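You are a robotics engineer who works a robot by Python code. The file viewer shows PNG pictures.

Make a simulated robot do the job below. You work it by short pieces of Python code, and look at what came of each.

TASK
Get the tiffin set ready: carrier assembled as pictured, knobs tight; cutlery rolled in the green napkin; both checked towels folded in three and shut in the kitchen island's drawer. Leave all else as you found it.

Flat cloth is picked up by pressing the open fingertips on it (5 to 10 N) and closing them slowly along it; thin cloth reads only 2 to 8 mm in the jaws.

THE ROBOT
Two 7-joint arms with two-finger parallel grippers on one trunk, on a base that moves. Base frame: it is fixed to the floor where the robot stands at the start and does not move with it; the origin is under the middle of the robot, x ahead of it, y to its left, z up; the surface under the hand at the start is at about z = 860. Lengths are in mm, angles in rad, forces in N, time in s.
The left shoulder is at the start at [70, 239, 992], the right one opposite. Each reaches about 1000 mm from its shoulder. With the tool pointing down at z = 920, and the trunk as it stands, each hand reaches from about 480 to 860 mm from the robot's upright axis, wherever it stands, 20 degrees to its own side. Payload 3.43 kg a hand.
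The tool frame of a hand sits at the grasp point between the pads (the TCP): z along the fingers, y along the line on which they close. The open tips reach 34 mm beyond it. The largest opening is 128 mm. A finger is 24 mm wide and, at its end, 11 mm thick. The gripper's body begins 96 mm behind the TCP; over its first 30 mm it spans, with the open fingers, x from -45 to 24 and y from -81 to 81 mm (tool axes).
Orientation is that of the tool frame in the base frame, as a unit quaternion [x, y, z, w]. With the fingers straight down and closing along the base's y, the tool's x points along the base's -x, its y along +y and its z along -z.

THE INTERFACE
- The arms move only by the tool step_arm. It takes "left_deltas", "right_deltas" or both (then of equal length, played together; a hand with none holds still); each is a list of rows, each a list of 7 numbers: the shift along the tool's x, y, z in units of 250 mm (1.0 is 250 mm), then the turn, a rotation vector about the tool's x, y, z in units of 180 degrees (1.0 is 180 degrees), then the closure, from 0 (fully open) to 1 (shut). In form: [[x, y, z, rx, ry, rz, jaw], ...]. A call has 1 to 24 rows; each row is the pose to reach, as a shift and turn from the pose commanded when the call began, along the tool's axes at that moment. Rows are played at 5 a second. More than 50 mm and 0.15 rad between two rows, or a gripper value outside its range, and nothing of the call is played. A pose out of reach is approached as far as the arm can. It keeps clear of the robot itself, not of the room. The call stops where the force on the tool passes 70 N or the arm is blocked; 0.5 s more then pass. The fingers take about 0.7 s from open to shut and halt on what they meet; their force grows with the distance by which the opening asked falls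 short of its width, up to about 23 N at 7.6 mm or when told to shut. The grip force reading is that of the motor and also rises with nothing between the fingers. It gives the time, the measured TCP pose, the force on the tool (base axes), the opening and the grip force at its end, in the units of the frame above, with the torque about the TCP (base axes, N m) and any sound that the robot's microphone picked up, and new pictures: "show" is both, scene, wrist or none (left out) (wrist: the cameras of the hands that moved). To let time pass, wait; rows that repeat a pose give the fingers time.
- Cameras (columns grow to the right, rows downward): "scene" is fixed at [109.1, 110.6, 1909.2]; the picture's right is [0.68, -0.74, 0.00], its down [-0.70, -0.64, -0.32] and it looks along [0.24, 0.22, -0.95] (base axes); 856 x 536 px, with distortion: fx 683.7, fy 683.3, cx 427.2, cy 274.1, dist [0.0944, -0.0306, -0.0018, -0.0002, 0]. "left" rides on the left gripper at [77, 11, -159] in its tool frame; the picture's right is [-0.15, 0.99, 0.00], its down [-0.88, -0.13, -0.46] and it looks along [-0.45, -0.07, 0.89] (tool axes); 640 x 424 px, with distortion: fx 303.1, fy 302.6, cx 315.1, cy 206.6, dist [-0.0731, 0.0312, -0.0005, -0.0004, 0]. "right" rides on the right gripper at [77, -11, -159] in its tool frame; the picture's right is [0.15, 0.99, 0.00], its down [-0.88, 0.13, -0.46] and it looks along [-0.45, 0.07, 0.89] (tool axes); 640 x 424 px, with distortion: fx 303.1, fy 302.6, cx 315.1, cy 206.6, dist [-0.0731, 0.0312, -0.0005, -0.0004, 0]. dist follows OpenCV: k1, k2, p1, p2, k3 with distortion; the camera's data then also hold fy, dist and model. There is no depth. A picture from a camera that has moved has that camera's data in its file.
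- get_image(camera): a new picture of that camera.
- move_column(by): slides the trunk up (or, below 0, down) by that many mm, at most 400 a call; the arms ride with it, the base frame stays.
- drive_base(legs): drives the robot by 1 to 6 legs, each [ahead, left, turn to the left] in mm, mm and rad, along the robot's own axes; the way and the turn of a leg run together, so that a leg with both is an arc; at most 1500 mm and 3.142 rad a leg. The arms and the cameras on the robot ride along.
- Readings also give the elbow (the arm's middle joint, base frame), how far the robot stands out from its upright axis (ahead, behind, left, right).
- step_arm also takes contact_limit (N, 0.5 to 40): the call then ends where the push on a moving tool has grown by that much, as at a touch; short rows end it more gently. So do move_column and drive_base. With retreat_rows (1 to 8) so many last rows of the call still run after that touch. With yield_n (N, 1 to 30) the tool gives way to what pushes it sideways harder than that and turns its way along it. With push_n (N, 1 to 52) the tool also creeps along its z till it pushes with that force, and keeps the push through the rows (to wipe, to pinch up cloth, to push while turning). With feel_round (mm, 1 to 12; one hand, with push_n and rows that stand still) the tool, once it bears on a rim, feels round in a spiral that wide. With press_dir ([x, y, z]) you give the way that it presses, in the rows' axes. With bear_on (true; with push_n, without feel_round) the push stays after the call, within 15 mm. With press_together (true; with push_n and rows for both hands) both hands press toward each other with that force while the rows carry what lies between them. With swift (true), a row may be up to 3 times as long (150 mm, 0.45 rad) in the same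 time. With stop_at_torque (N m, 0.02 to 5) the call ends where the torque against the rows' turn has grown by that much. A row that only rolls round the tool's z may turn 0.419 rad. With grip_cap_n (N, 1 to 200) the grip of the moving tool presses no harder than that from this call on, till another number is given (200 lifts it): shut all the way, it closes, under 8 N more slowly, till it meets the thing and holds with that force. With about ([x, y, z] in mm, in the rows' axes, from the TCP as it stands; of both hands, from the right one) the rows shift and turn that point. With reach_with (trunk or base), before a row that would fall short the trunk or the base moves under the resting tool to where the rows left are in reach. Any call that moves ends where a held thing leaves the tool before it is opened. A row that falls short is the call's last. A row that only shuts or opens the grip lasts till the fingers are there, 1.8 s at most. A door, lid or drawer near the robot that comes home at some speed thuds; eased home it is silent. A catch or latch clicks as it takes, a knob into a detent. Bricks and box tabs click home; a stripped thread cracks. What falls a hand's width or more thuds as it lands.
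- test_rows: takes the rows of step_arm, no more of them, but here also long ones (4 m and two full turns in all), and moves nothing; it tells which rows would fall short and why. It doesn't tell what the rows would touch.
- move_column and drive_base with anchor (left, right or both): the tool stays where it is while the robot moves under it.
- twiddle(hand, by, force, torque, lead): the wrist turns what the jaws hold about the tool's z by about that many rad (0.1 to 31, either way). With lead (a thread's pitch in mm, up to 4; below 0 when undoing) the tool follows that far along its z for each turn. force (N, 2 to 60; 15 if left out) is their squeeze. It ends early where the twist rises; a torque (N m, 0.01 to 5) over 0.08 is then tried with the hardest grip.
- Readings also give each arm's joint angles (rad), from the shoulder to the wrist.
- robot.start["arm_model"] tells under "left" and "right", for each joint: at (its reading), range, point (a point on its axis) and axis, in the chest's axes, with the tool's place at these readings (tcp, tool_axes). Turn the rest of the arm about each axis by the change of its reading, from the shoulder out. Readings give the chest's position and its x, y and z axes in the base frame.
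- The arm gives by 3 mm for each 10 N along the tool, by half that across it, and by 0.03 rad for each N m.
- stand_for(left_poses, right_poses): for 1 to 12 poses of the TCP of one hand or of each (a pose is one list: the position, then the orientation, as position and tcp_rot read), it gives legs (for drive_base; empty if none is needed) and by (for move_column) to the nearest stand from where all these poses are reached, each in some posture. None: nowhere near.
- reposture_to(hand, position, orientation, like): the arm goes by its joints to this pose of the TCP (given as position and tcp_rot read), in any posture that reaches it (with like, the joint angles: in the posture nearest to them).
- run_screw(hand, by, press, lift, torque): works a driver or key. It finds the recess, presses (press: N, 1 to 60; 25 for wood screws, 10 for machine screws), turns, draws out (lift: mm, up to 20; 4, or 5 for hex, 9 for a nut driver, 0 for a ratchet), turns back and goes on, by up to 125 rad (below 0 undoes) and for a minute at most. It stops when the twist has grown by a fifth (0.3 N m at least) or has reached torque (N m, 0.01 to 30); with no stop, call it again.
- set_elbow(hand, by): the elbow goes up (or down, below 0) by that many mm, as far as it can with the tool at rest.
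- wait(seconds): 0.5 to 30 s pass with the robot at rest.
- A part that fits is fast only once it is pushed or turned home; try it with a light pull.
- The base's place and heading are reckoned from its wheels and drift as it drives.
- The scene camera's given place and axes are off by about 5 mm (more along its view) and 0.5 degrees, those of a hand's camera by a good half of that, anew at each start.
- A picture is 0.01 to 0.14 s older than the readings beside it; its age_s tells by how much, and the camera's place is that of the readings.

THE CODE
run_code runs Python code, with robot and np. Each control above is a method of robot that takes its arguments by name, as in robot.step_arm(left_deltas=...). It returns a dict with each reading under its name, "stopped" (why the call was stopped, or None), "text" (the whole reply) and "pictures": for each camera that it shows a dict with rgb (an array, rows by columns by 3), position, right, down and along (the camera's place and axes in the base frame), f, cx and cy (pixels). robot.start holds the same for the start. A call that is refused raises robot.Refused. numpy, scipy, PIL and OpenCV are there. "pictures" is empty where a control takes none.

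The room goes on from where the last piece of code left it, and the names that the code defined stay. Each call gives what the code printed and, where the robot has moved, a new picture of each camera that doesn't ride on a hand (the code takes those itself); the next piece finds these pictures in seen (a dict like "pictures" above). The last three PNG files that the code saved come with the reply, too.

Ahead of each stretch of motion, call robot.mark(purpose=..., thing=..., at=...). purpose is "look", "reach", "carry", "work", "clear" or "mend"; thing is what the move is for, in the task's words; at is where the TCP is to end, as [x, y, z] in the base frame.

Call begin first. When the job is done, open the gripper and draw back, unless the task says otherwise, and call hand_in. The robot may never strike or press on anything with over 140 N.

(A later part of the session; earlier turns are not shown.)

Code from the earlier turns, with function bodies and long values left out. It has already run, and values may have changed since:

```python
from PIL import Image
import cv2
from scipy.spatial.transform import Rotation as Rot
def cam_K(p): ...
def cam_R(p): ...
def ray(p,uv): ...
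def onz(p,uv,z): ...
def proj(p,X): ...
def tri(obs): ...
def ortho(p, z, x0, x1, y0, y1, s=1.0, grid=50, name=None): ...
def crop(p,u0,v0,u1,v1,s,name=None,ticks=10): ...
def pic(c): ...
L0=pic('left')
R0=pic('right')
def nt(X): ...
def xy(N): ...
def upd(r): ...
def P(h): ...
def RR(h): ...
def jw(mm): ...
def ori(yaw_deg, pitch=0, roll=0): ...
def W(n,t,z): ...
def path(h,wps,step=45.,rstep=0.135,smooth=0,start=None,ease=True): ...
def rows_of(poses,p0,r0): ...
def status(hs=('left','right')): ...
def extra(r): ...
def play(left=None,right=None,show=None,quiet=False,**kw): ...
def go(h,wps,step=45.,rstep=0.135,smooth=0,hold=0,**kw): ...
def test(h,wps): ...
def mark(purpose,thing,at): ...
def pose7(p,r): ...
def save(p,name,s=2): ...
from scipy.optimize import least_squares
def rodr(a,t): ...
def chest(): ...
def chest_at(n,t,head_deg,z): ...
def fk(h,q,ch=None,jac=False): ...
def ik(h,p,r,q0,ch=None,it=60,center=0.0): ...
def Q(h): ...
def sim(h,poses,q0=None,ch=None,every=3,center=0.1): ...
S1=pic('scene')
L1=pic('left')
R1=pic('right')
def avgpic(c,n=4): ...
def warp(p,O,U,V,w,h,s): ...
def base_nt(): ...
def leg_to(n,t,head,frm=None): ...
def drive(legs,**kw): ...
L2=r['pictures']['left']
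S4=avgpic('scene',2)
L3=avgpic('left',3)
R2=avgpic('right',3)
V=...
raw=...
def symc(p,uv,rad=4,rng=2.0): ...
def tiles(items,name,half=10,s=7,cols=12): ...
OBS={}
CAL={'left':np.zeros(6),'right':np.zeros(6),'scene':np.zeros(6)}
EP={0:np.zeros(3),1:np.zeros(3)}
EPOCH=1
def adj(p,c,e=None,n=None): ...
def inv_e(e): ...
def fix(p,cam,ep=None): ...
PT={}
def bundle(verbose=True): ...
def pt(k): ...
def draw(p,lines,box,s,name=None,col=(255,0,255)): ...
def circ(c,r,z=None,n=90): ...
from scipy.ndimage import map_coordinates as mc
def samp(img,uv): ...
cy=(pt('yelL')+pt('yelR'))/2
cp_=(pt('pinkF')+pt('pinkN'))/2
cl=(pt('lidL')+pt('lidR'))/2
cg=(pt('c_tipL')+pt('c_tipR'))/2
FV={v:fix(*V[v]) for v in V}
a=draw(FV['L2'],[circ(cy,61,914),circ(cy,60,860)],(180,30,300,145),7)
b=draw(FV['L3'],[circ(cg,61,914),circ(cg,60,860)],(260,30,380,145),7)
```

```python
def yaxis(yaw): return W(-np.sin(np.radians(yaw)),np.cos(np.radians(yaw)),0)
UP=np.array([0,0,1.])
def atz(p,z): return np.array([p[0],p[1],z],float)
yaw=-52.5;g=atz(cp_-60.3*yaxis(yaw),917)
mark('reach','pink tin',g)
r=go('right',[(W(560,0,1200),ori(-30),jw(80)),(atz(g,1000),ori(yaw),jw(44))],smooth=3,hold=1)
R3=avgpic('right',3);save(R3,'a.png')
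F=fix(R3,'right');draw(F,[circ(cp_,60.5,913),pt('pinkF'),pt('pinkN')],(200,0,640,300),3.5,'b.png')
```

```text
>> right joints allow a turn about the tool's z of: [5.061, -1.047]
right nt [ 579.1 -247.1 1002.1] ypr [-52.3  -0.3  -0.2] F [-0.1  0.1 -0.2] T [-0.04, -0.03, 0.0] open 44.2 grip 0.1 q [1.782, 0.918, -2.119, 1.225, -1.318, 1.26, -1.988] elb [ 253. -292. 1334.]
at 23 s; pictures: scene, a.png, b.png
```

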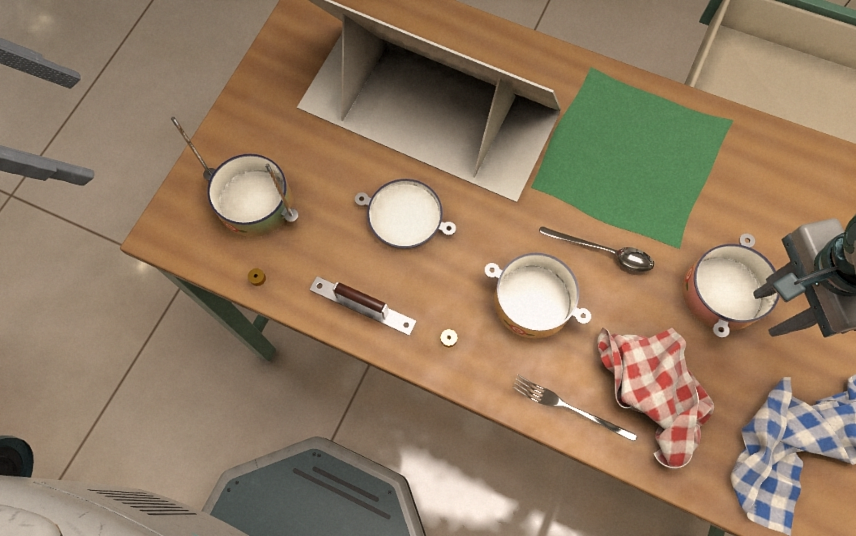

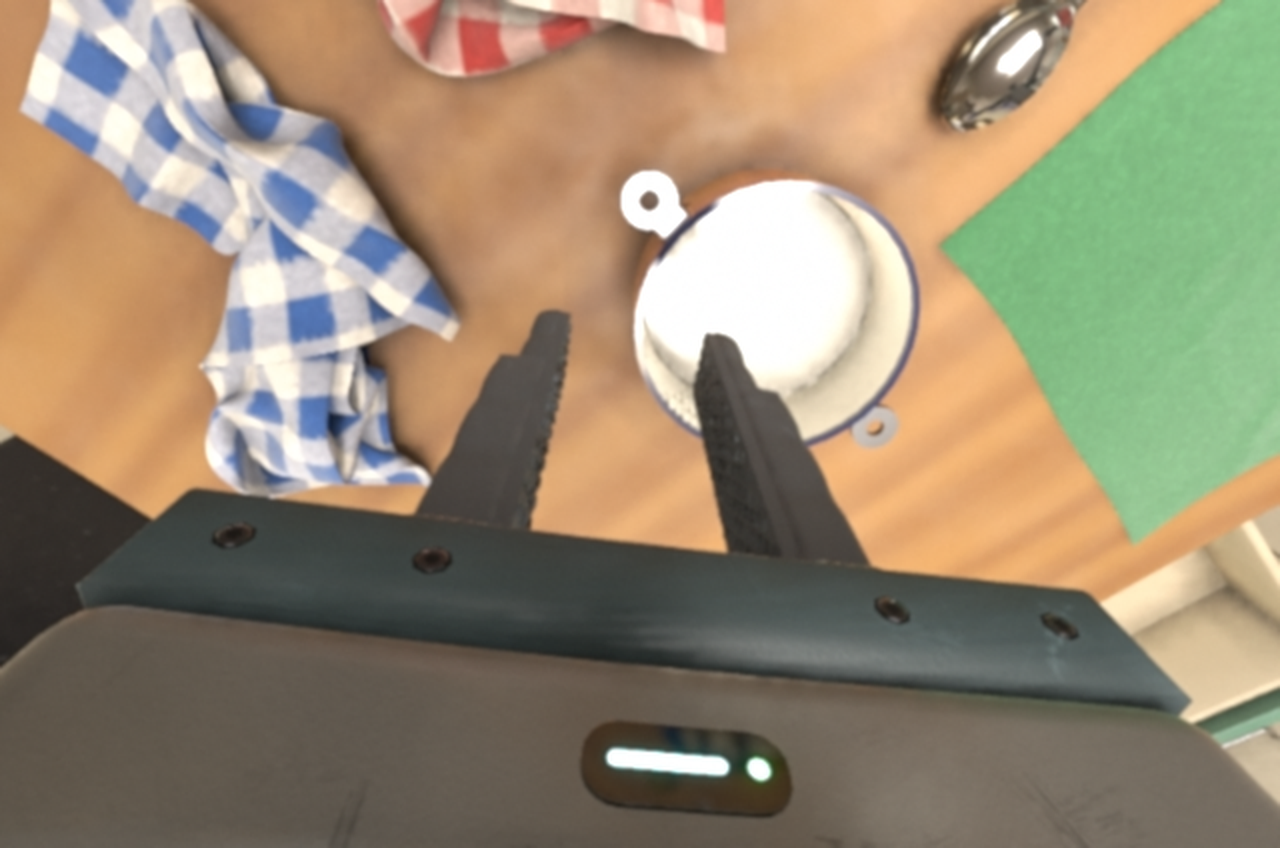

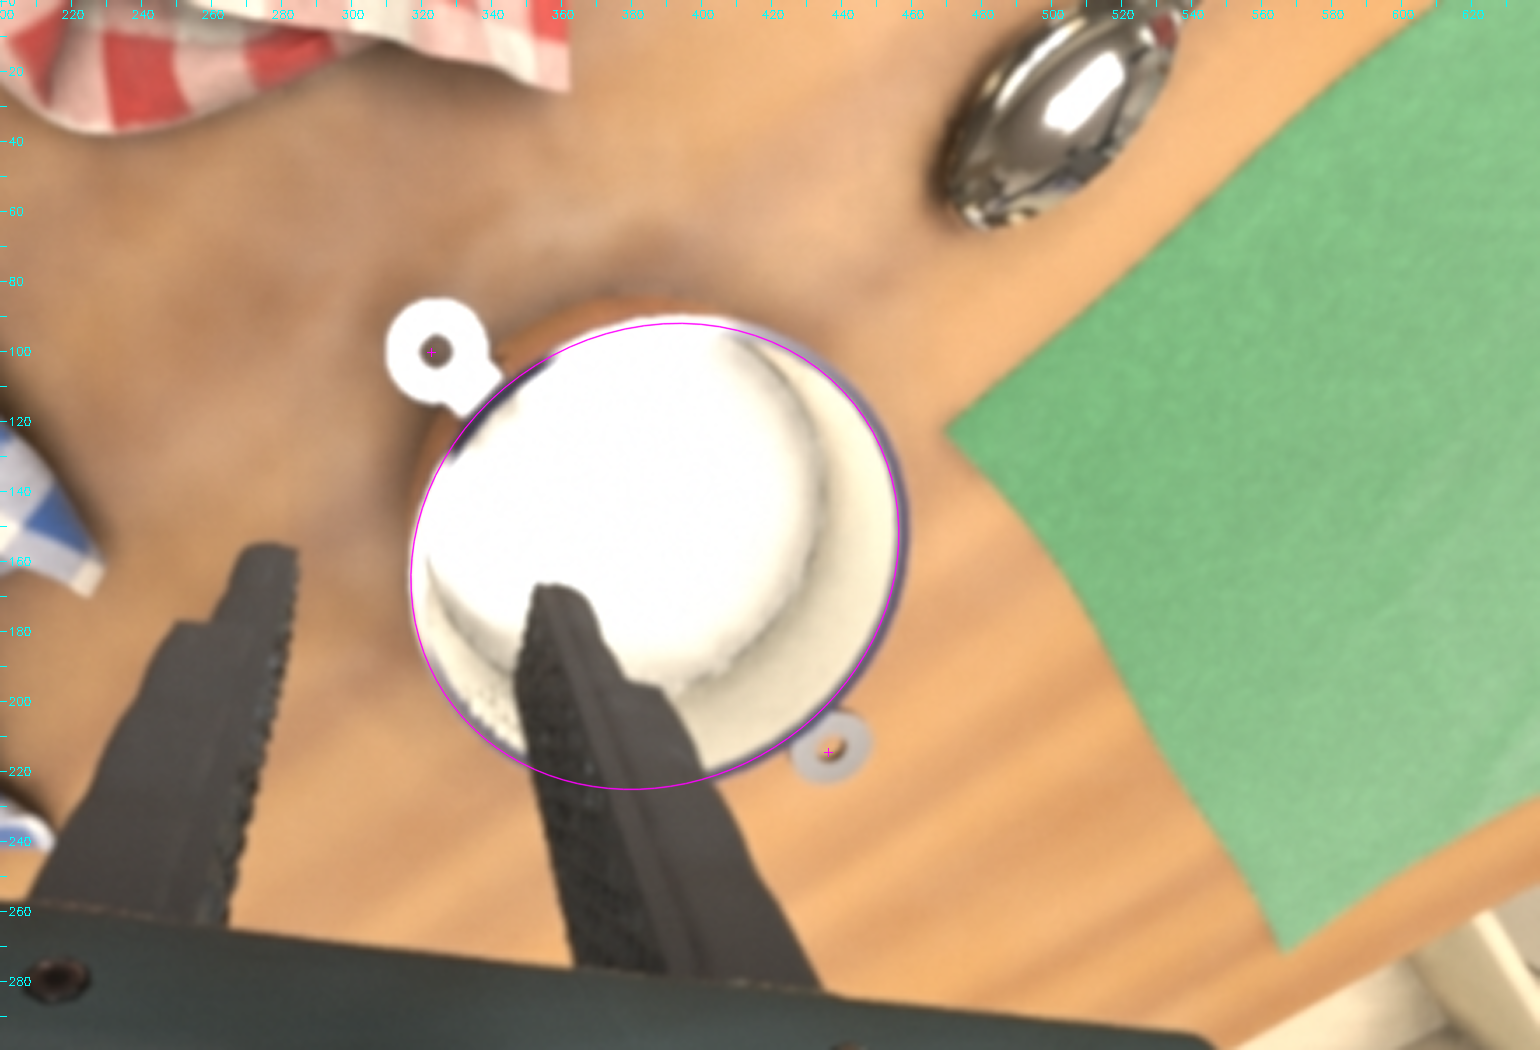

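```python
def addobs(name,p,cam,keys,rad=5,rng=2.5):
    V[name]=(p,cam,EPOCH);F=fix(p,cam);it=[]
    for k in keys:
        uv=symc(p,proj(F,pt(k)),rad,rng);OBS[name,k]=uv;it.append((name+' '+k,p,uv))
    return it
it=addobs('R3',R3,'right',['pinkN','pinkF'],6)
V['R3']=(R3,'right',1);OBS['R3','c_napNR']=np.array([468.7,122.3]);OBS['R3','c_napFR']=np.array([566.8,271.8])
g=g+[0.5,0.3,0]
r=go('right',[(g,ori(yaw),None)],step=30,smooth=1,hold=1)
R4=avgpic('right',2)
r=go('right',[(g,ori(yaw),1)],hold=1)
R5=avgpic('right',2)
mark('carry','pink tin',atz(cg-60.3*yaxis(31.9),970))
r=go('right',[(atz(g,1010),ori(yaw),1)],step=30,smooth=2,hold=1)
R6=avgpic('right',2)
it+=addobs('R4',R4,'right',['pinkN','pinkF'],8,3)
tiles(it,'t.png',15,7,4);save(R5,'a.png');save(R6,'b.png')
```

```text
>> right joints allow a turn about the tool's z of: [5.061, -0.873]
right nt [ 581.  -245.9  917.2] ypr [-52.5   0.2   0.4] F [ 0.2 -0.1 -0.1] T [0.02, 0.04, 0.0] open 44.2 grip 0.0 q [1.634, 0.876, -2.135, 1.148, -1.295, 1.117, -2.025] elb [ 270. -280. 1293.]
  >> right joints allow a turn about the tool's z of: [5.061, -0.873]
right nt [ 581.1 -246.1  916.5] ypr [-52.8   0.    0. ] F [ 0.   0.7 -0.1] T [0.06, 0.0, 0.08] open 2.6 grip 23.4 q [1.635, 0.873, -2.138, 1.147, -1.3, 1.119, -2.012] elb [ 271. -279. 1293.]
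  >> right joints allow a turn about the tool's z of: [5.061, -0.873]
right nt [ 581.5 -245.9 1010.4] ypr [-52.3  -0.2  -0.2] F [-0.2 -0.2 -2. ] T [-0.08, 0.06, -0.01] open 2.6 grip 22.7 q [1.789, 0.913, -2.107, 1.218, -1.318, 1.283, -1.99] elb [ 254. -290. 1337.]
at 28 s; pictures: scene, t.png, a.png, b.png
```

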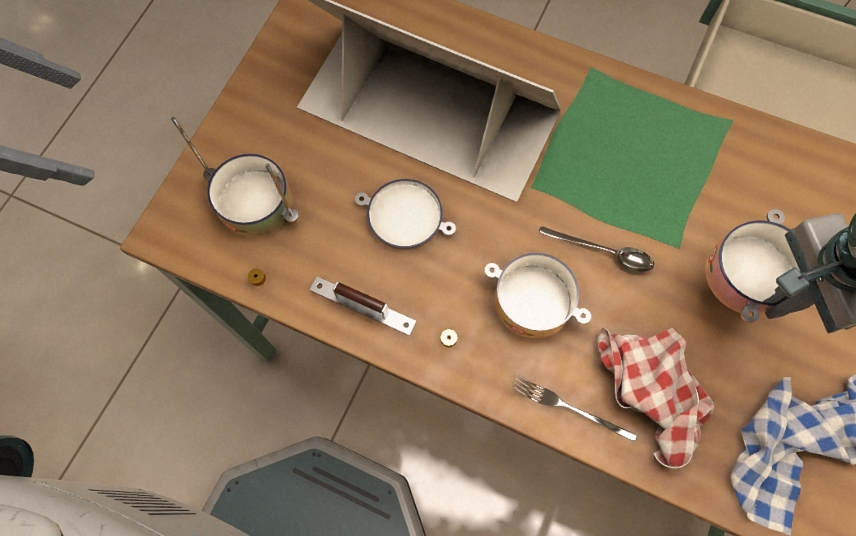

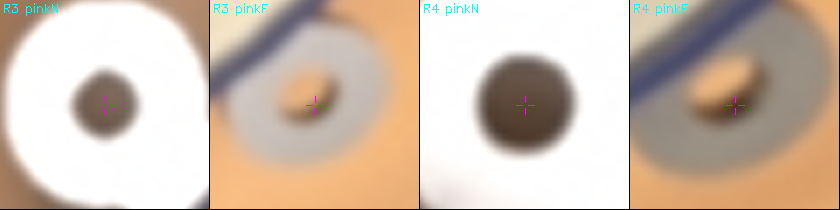

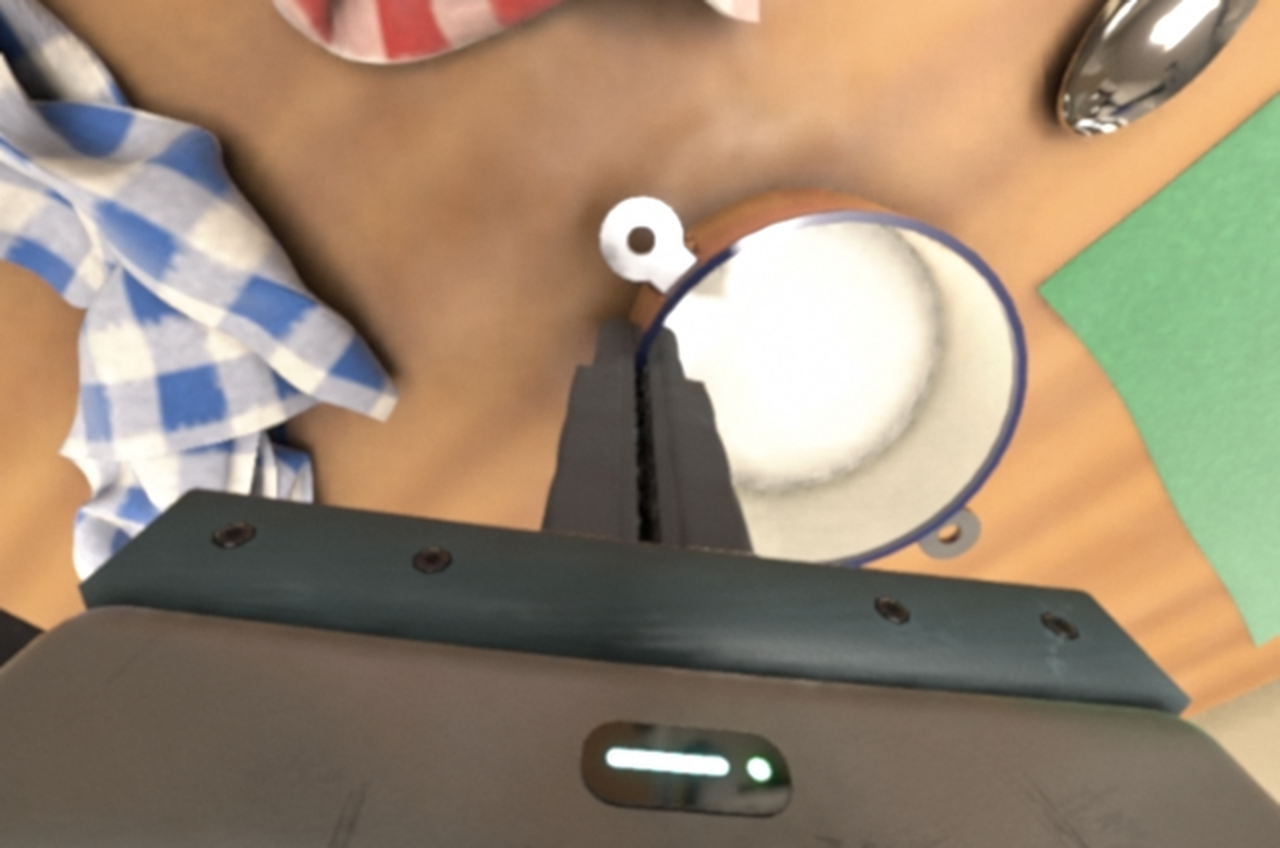

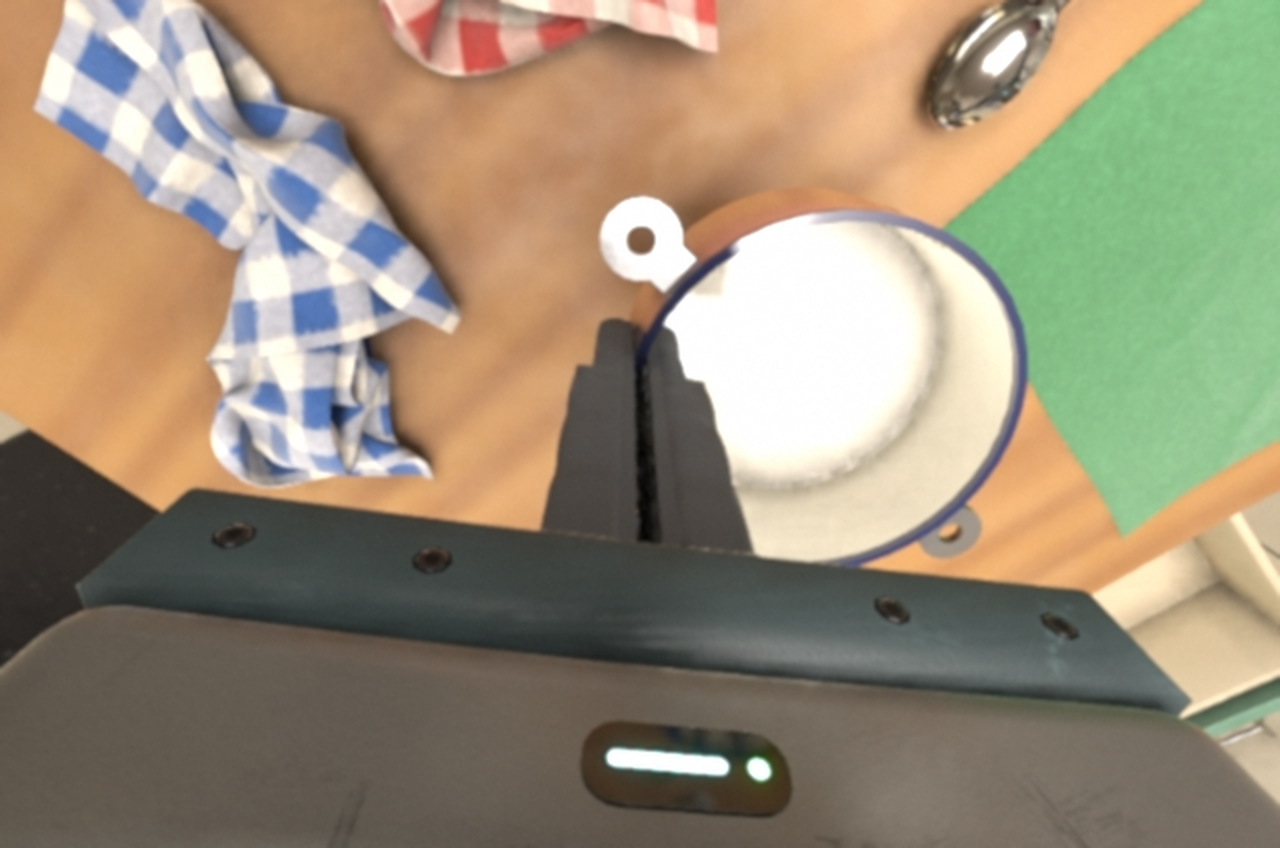

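```python
OBS['R3','pinkF']+=[-.9,-1.0];OBS['R4','pinkF']+=[-1.1,-1.7]
bundle(False)
for k in('pinkN','pinkF','c_tipL','c_tipR'):print(k,nt(pt(k)).round(1))
cg=(pt('c_tipL')+pt('c_tipR'))/2
g2=atz(cg-60.3*yaxis(31.9),1135)
r=go('right',[(W(520,-60,1140),ori(-25),1),(g2,ori(31.9),1)],step=40,smooth=4,hold=2)
R7=avgpic('right',3);L4=avgpic('left',3);save(R7,'a.png');save(L4,'b.png')
```

```text
rms px 0.38 [(('R1', 'c_napNR'), array([-1.2, -0.1])), (('S0', 'c_napNR'), array([-1.1, -0. ]))]
{'left': array([-2.8, -2.7, -6.3,  2.8, -0.4, -1.8]), 'right': array([-1.7,  1.4, -1.8,  3.1,  3.1,  1.6]), 'scene': array([ 3.3, -0.2,  0. ,  1.6, -5.1,  0.8])} {0: array([0., 0., 0.]), 1: array([-0.6,  0.4, -3.3])} sd [1.3 1.4 1.6 1.9 1.7 2.1 1.1 1.5 1.5 2.2 1.5 1.8 2.5 3.  2.  2.7 2.2 2.
 0.8 1.1 1.6]
pinkN [ 553.  -212.5  905.7]
pinkF [ 706.7 -205.3  905.5]
c_tipL [ 458.   616.6 1057.8]
c_tipR [ 450.1  464.  1057.1]
  >> right joints allow a turn about the tool's z of: [5.236, -1.047]
  >> right joints allow a turn about the tool's z of: [3.491, -0.524]
right nt [ 487.9  488.9 1135.9] ypr [31.8 -0.   0.1] F [ 0.1  0.1 -2.1] T [-0.12, -0.07, 0.0] open 2.6 grip 23.0 q [1.854, -0.25, -1.775, 1.091, -1.201, 1.457, -2.396] elb [ 364.  169. 1400.]
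at 34 s; pictures: scene, a.png, b.png
```

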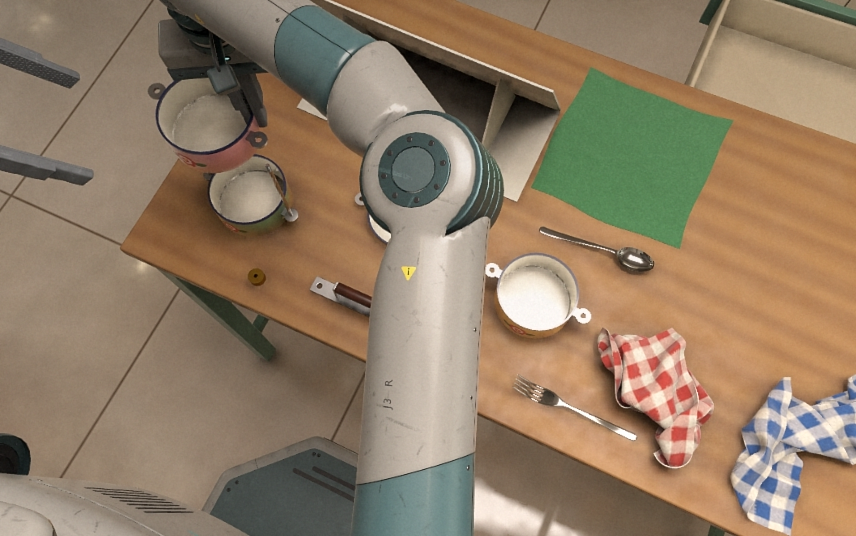

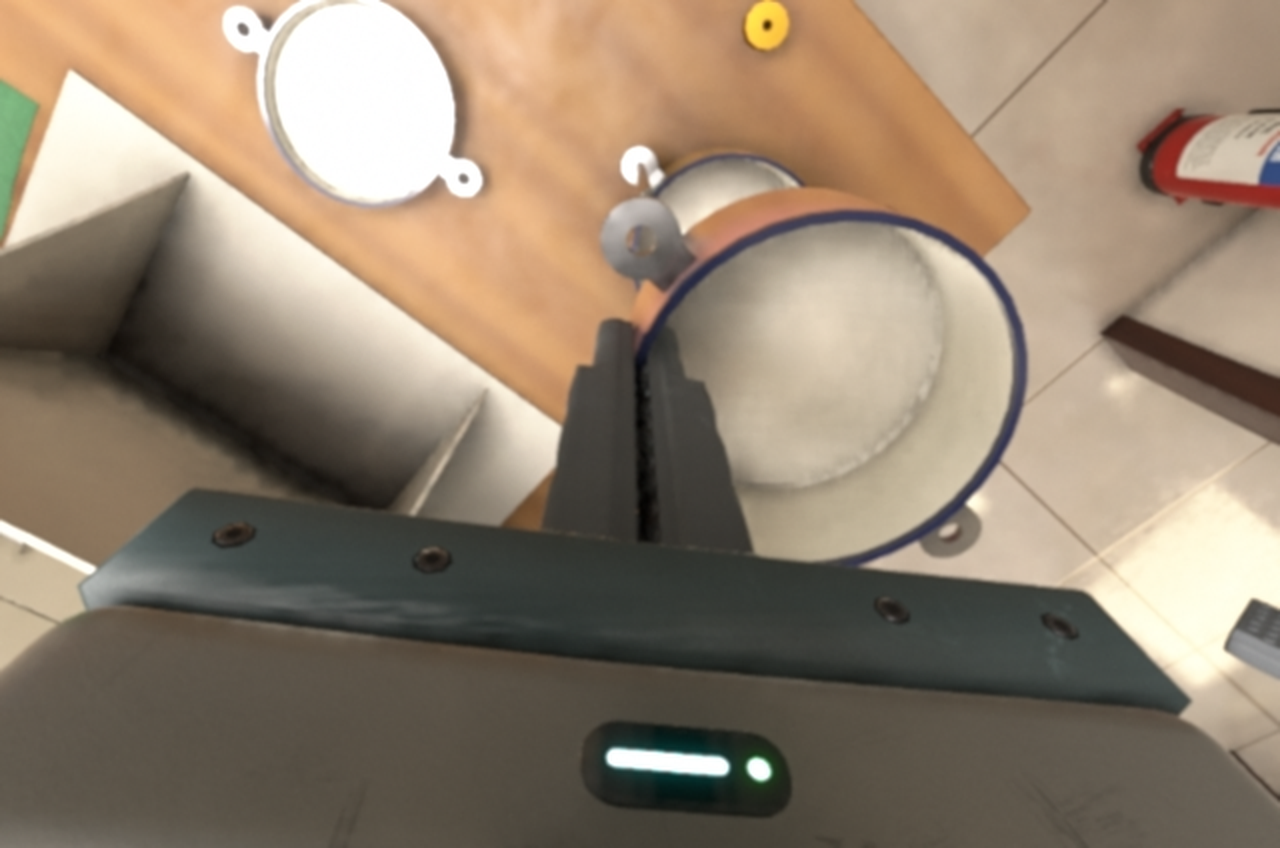

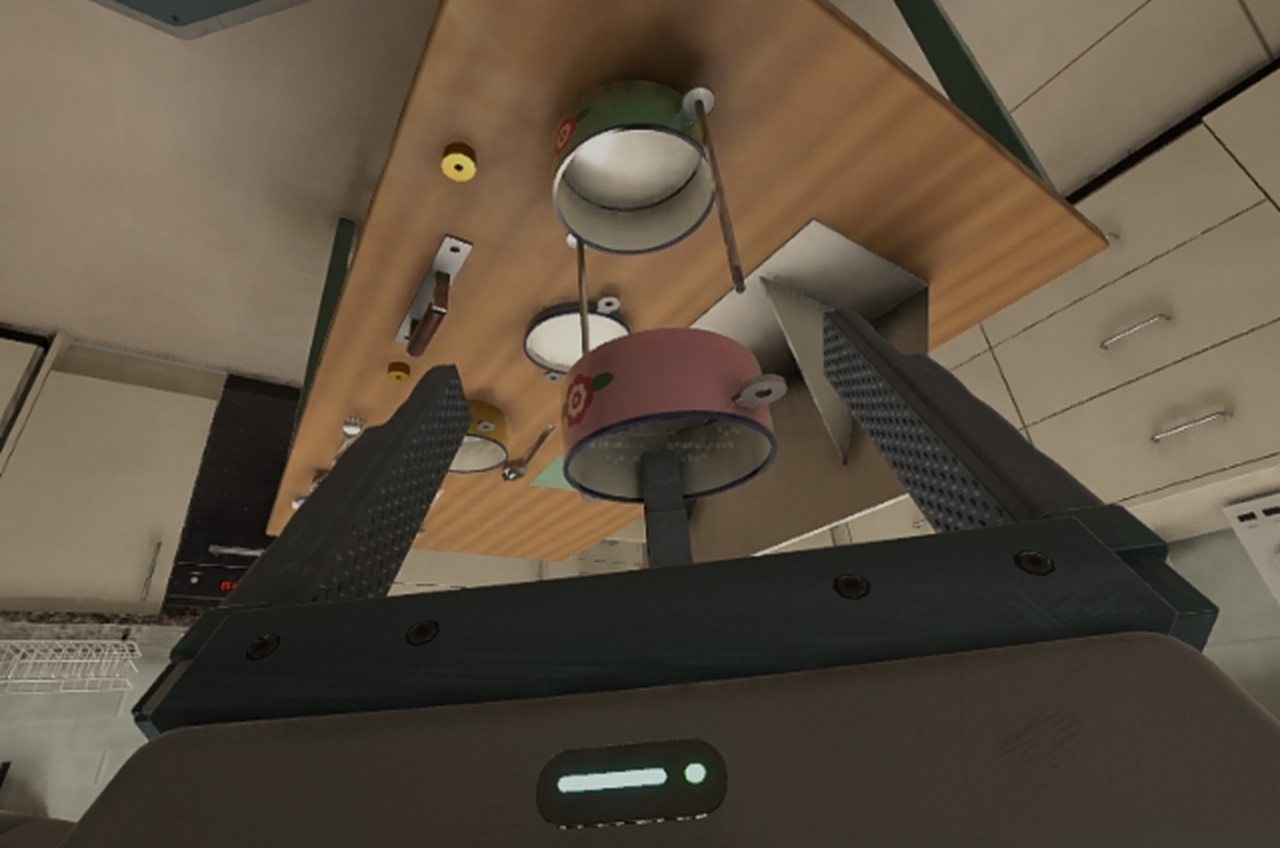

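```python
S5=avgpic('scene',3);L4=avgpic('left',5)
it=addobs('R7',R7,'right',['lidL','lidR','knob2'],4.5,2)
OBS['R7','c_NR']=np.array([35.3,34.5])
V['L4']=(L4,'left',1);V['S5']=(S5,'scene',0)
OBS['R7','p1R']=symc(R7,(320.3,120),9,1.5);OBS['R7','p1L']=np.array([475.5,265.8])
OBS['L4','p1L']=symc(L4,(382,196.3),3,1.5)
OBS['S5','p1L']=symc(S5,(156.5,90.5),4,1.5);OBS['S5','p1R']=symc(S5,(258,140),4,1.5)
OBS['L4','c_tipL']=np.array([369.5,144.]);
it+=[(v+' '+k,V[v][0],OBS[v,k]) for v,k in [('R7','c_NR'),('R7','p1R'),('R7','p1L'),('L4','p1L'),('S5','p1L'),('S5','p1R'),('L4','c_tipL'),('L3','c_tipR'),('S4','c_tipL')]]
tiles(it,'t.png',12,11,6)
crop(R7,290,60,350,160,12,'a.png')
```

```text
at 34 s; pictures: t.png, a.png
```

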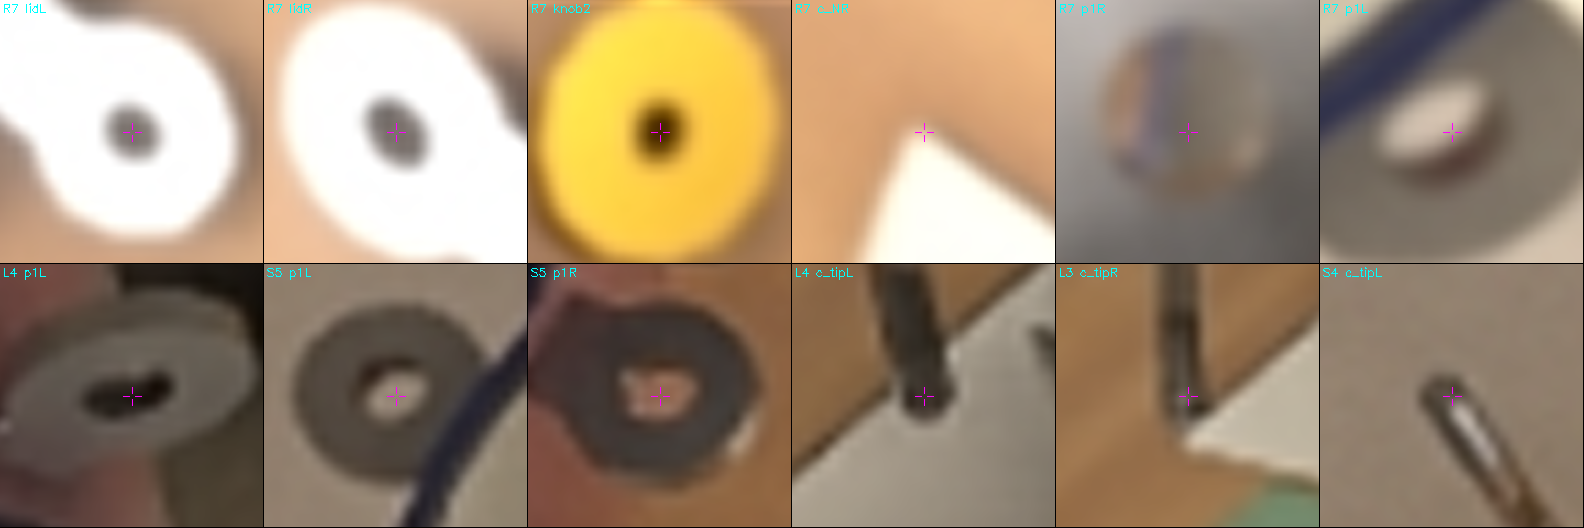

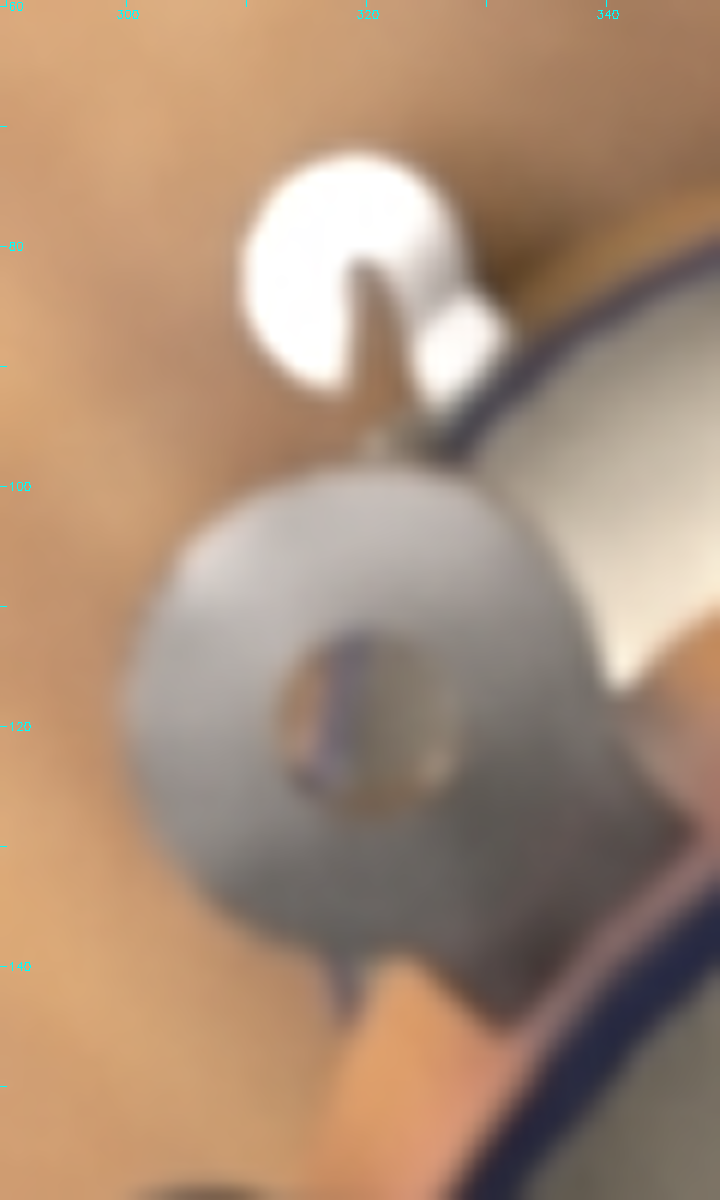

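```python
OBS['R7','p1R']+=[0,-1.3];OBS['R7','p1L']+=[-.7,.3];OBS['L4','p1L']+=[-.3,0];OBS['S5','p1L']+=[-.3,-.4];OBS['S5','p1R']+=[-.1,-.1];OBS['R7','c_NR']+=[-.5,-.8]
OBS['L4','c_tipL']+=[.3,.3];OBS['S4','c_tipL']+=[-.7,0];OBS['L3','c_tipR']+=[-.2,.3];del OBS['L3','c_tipL']
it=addobs('L4',L4,'left',['knob2','hL','lidL'],3.5,1.5)
OBS['R7','footR']=np.array([319.4,82.6]);OBS['S5','footR']=np.array([291.0,214.9]);OBS['L4','footL']=np.array([349.2,50.3]);OBS['S5','c_footL']=np.array([208.,173.5])
del OBS['S5','c_footL']
bundle(False)
for k in('p1R','p1L','c_tipR','c_tipL','footR'):print(k,nt(pt(k)).round(1))
FL=fix(L4,'left');FR=fix(R7,'right');FS=fix(S5,'scene')
print('footR',nt(onz(FR,OBS['R7','footR'],905.7)).round(1),'footL',nt(onz(FL,OBS['L4','footL'],905.7)).round(1))
def totool(h,X): return RR(h).inv().apply(np.array(X)-P(h))
print(totool('right',pt('p1R')).round(1),totool('right',pt('p1L')).round(1),np.linalg.norm(pt('p1R')-pt('p1L')))
tiles([(v+' '+k,V[v][0],OBS[v,k]) for v,k in [('R7','footR'),('S5','footR'),('L4','footL')]]+it,'t.png',12,11,6)
```

```text
rms px 0.37 [(('R1', 'c_napNR'), array([-1.2, -0.1])), (('S0', 'c_napNR'), array([-1.1, -0.1]))]
{'left': array([-3.2, -3. , -5.8,  2.4,  0.1, -1.6]), 'right': array([-1.8,  1.8, -1.4,  4. ,  3. ,  1.6]), 'scene': array([ 3.8, -0.8,  0. ,  1. , -5.4,  1. ])} {0: array([0., 0., 0.]), 1: array([-0.6,  0.4, -3.2])} sd [1.1 1.4 1.4 1.8 1.6 1.9 0.9 1.3 1.3 1.9 1.3 1.6 2.1 2.6 1.9 2.4 1.9 1.8
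 0.8 1.  1.5]
p1R [ 454.5  462.  1122.7]
p1L [ 460.2  615.1 1124. ]
c_tipR [ 450.1  463.5 1057.2]
c_tipL [ 458.2  616.3 1058.7]
footR [450.1 463.1 890.9]
footR [449.5 461.9 905.7] footL [450.2 623.3 905.7]
[42.6 -5.3 13.1] [-42.9 121.8  12.2] 153.20442021911214
at 34 s; pictures: t.png
```

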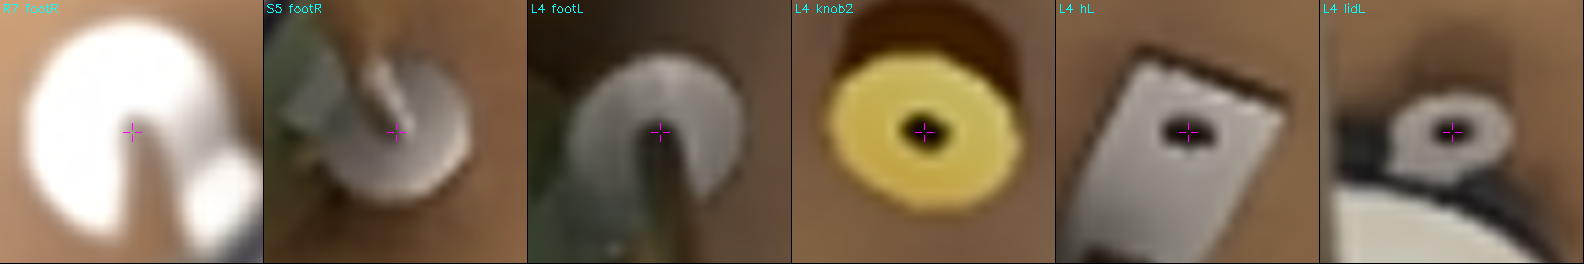

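```python
def align(h,a,b,A,B,z):
    """pose that puts held points a,b (world now) over A,B with their mean height z"""
    da=b-a;dA=B-A;th=np.arctan2(dA[1],dA[0])-np.arctan2(da[1],da[0]);Rz=Rot.from_euler('z',th)
    m=(a+b)/2;M=atz((A+B)/2,z);print('shift',nt(M-m).round(1),'turn',np.degrees(th).round(2))
    return M+Rz.apply(P(h)-m),Rz*RR(h)
print(nt(onz(FL,OBS['L4','footL'],892)))
rodR=W(450.1,463.2,1058);rodL=W(457.8,616.5,1058)
hR_t=totool('right',pt('p1R'));hL_t=totool('right',pt('p1L'))
p,r_=align('right',pt('p1R'),pt('p1L'),rodR,rodL,1068)
r=go('right',[(atz(p,1115),r_,1),(p,r_,1)],step=18,smooth=1,hold=2)
R8=avgpic('right',4);L5=avgpic('left',5);S6=avgpic('scene',4)
def fromtool(h,x): return P(h)+RR(h).apply(x)
def look3(R,L,S,lines,name='a.png',half=22,s=9):
    T=[]
    for X in (rodR,rodL):
        row=[]
        for p,c in((R,'right'),(L,'left'),(S,'scene')):
            F=fix(p,c);u,v=np.round(proj(F,X)).astype(int);u=int(np.clip(u,half,F['rgb'].shape[1]-half));v=int(np.clip(v,half,F['rgb'].shape[0]-half))
            F=dict(F);F['rgb']=(255*(F['rgb']/255.)**(.7 if c!='right' else 1)).astype(np.uint8)
            row.append(draw(F,lines,(u-half,v-half,u+half,v+half),s))
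        T.append(np.hstack(row))
    Image.fromarray(np.vstack(T)).save(name)
look3(R8,L5,S6,[rodR,rodL,circ(fromtool('right',hR_t),4.3),circ(fromtool('right',hL_t),4.3)],s=12)
print(nt(fromtool('right',hR_t)),nt(fromtool('right',hL_t)))
```

```text
[457.65061601 616.97733243 892.        ]
shift [ -3.4   1.3 -55.4] turn -0.73
  >> right joints allow a turn about the tool's z of: [3.665, -0.524]
right nt [ 483.6  489.3 1080. ] ypr [31.2  0.2  0.1] F [-0.3 -0.  -1.6] T [-0.06, -0.14, 0.0] open 2.6 grip 23.1 q [1.78, -0.25, -1.82, 1.129, -1.253, 1.389, -2.354] elb [ 371.  169. 1369.]
[ 449.86613529  462.66971608 1067.01084673] [ 457.24036936  615.69405974 1067.88565848]
at 36 s; pictures: scene, a.png
```

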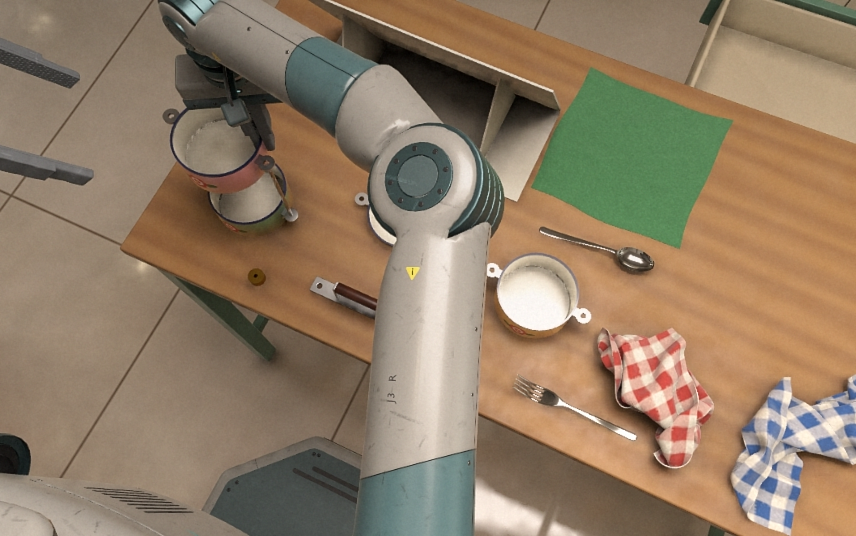

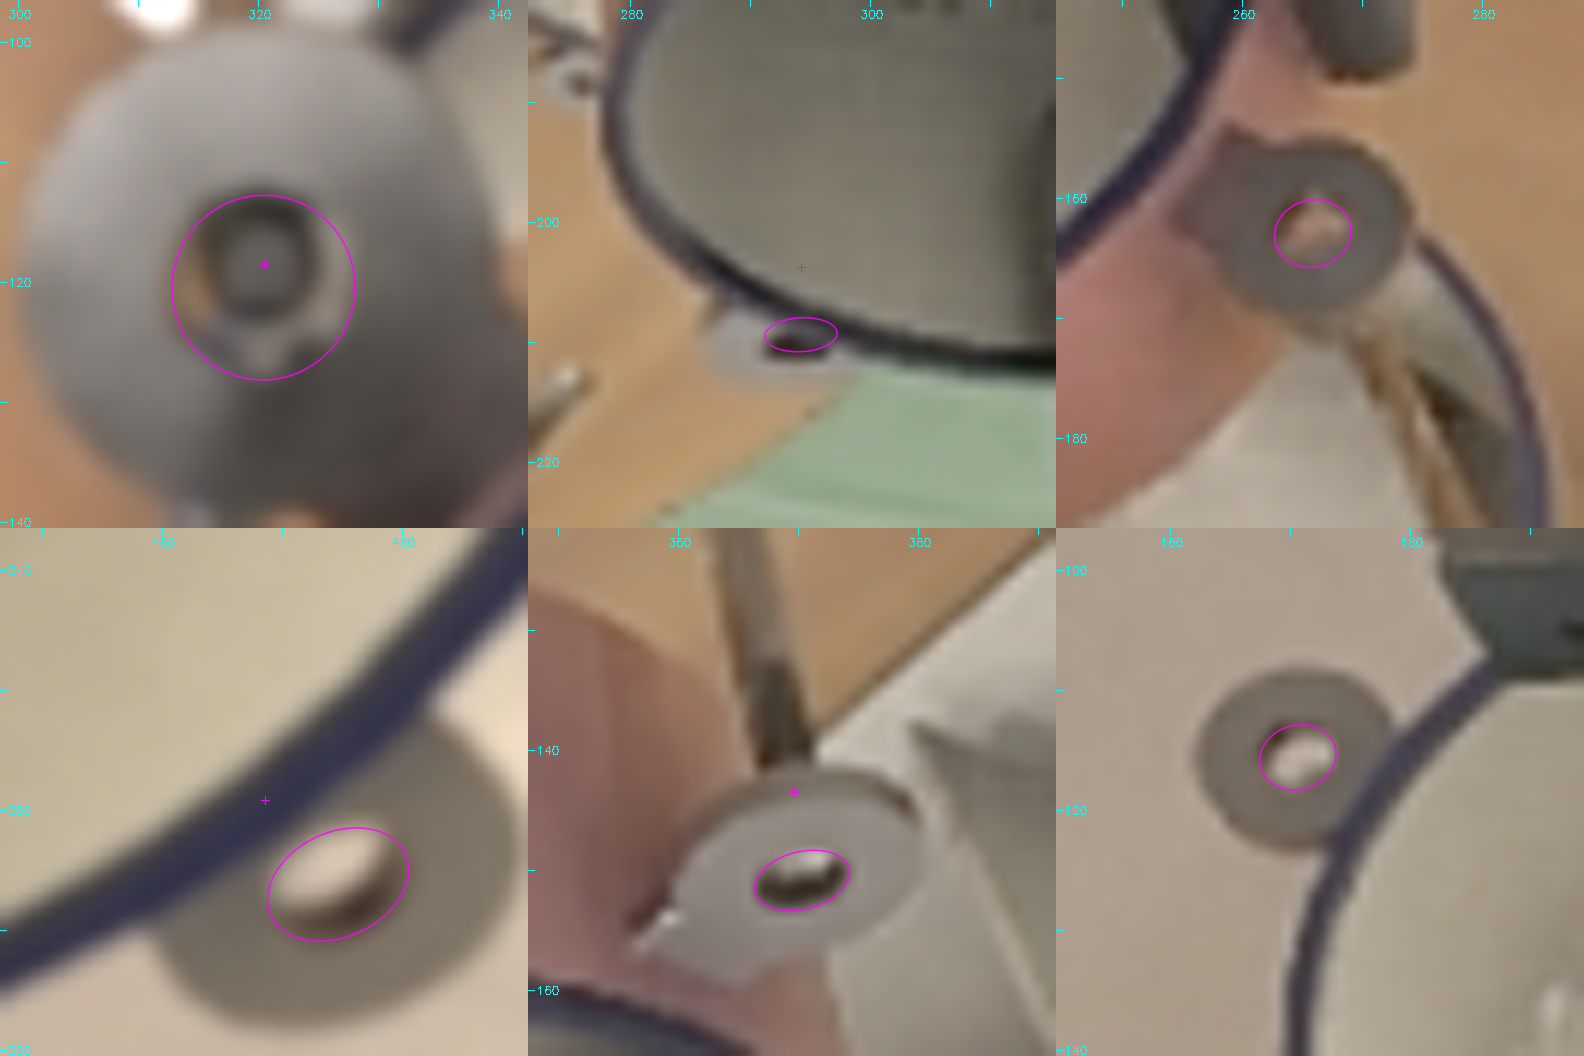

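```python
p0=P('right')+W(.3,.4,0)
r=go('right',[(atz(p0,964),RR('right'),1)],step=8,contact_limit=6)
R9=avgpic('right',2);L6=avgpic('left',2);save(R9,'a.png');crop(L6,220,10,420,200,5,'b.png')
```

```text
>> right joints allow a turn about the tool's z of: [5.411, -0.524] | stopped in row 15 (right hand): the force on the tool changed by as much as was asked; the commanded pose now lies on the row's line, as far along as the tool got
STOPPED stopped in row 15 (right hand): the force on the tool changed by as much as was asked; the commanded pose now lies on the row's line, as far along as the tool got
right nt [483.8 489.8 971.4] ypr [31.2  0.2  0.2] F [ 0.1  0.1 -1.4] T [-0.06, -0.07, -0.01] open 2.7 grip 22.8 q [1.628, -0.276, -1.929, 1.101, -1.342, 1.262, -2.349] elb [ 374.  178. 1304.]
at 41 s; pictures: scene, a.png, b.png
```

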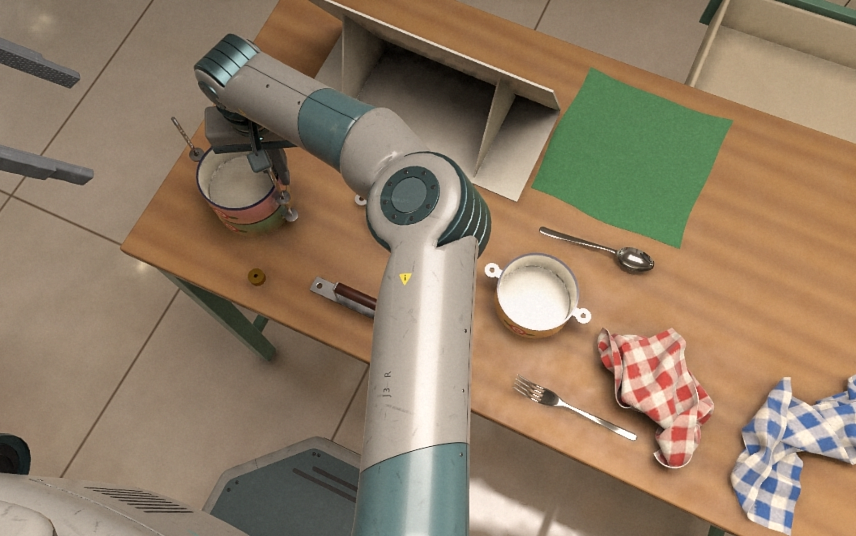

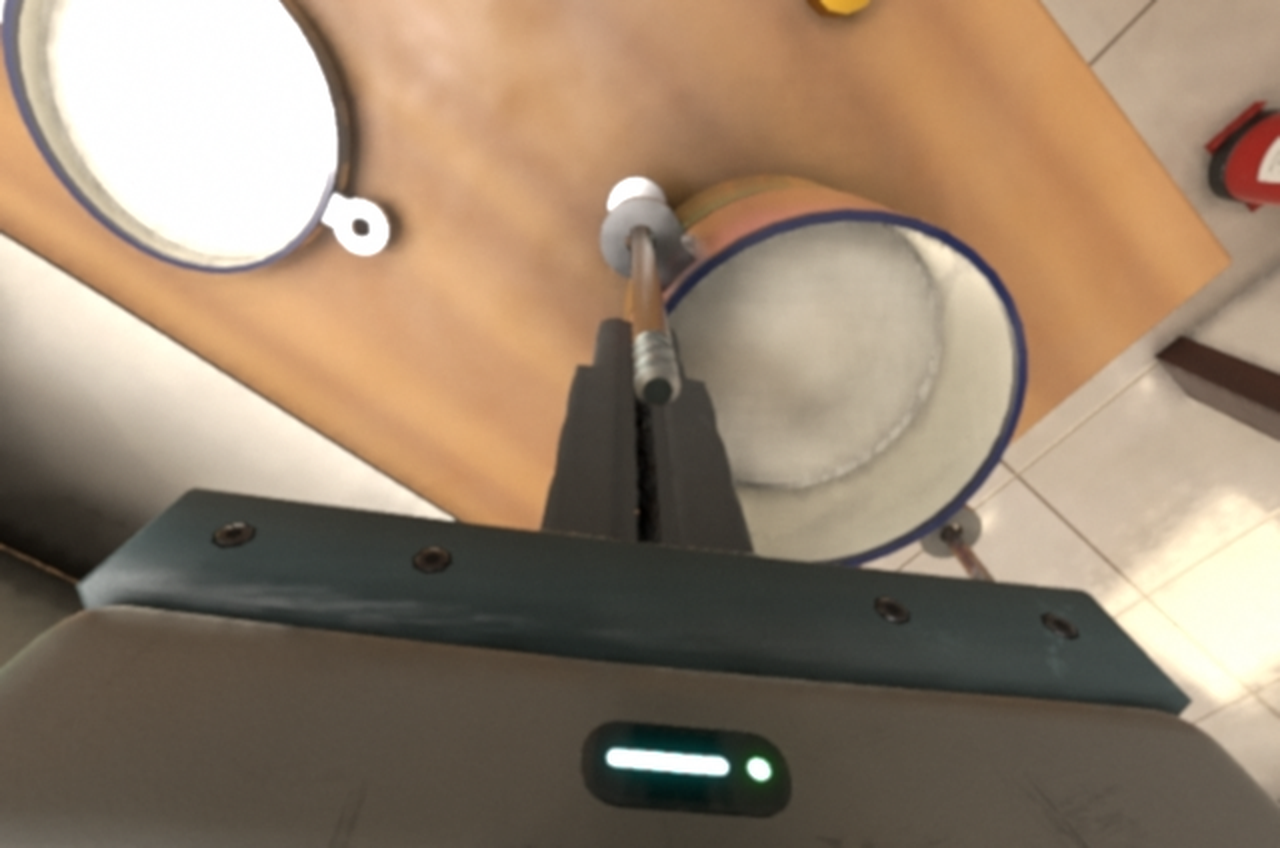

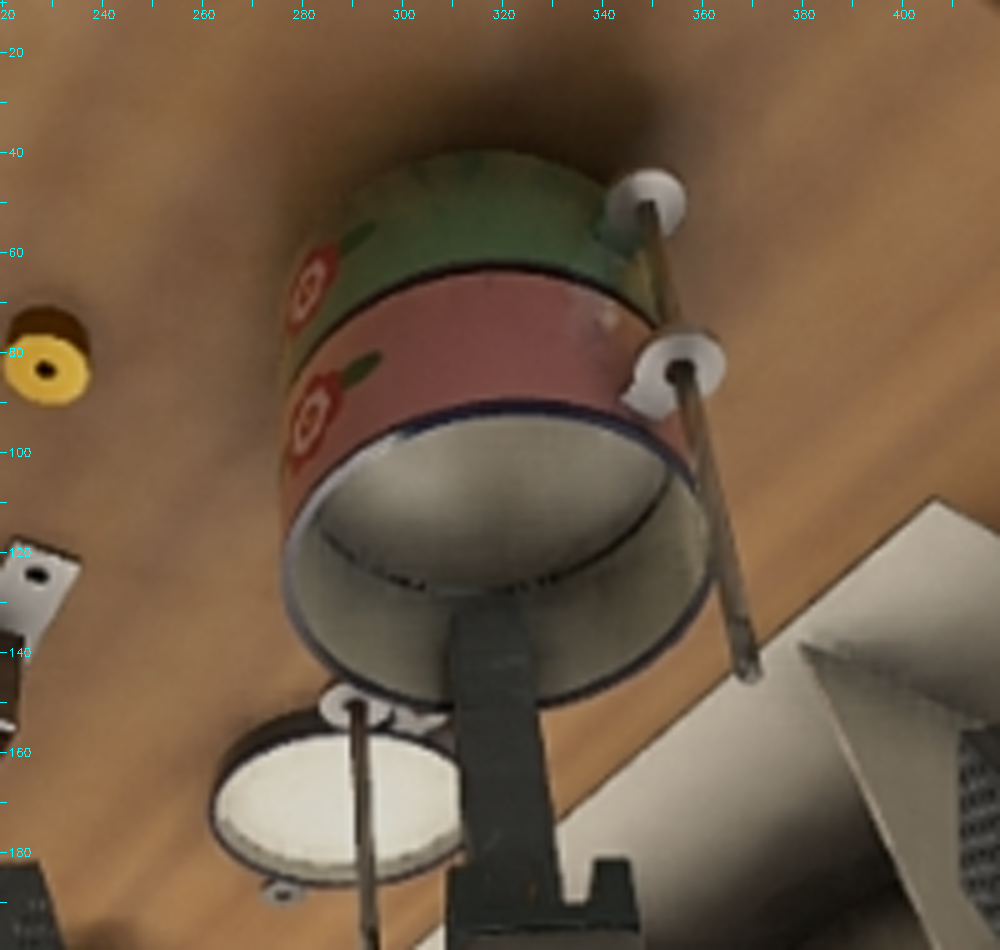

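```python
cy=(pt('yelL')+pt('yelR'))/2;d=nt(pt('yelL')-pt('yelR'));yaw=np.degrees(np.arctan2(d[1],d[0]))-55;print(yaw)
g=atz(cy-60.3*yaxis(yaw),917)
p0=P('right')
test('right',[(atz(p0,1115),RR('right')),(W(520,200,1100),ori(yaw)),(atz(g,1000),ori(yaw)),(g,ori(yaw))])
mark('clear','pink tin',atz(p0,1115))
r=go('right',[(p0,None,jw(40))],quiet=True)
mark('reach','yellow tin',g)
r=go('right',[(atz(p0,1125),None,jw(40)),(W(515,330,1125),ori(yaw),jw(44)),(atz(g,1040),ori(yaw),jw(44)),(atz(g,990),ori(yaw),jw(44))],smooth=1.5,hold=1)
R10=avgpic('right',3);F=fix(R10,'right');draw(F,[circ(cy,60.5,913),pt('yelL'),pt('yelR')],(200,0,640,300),3.5,'b.png')
L7=avgpic('left',4);crop(L7,220,10,420,220,5,'a.png')
```

```text
31.577894625076567
every row is in reach
  >> right joints allow a turn about the tool's z of: [5.411, -0.524]
  >> right joints allow a turn about the tool's z of: [5.76, -0.175]
right nt [522.1   2.9 989.2] ypr [31.6 -0.3  0. ] F [-0.1 -0.2  0.3] T [0.02, 0.0, -0.01] open 42.7 grip 0.1 q [1.731, 0.754, -1.991, 1.731, -1.504, 1.239, -2.745] elb [ 304. -239. 1332.]
at 47 s; pictures: scene, b.png, a.png
```

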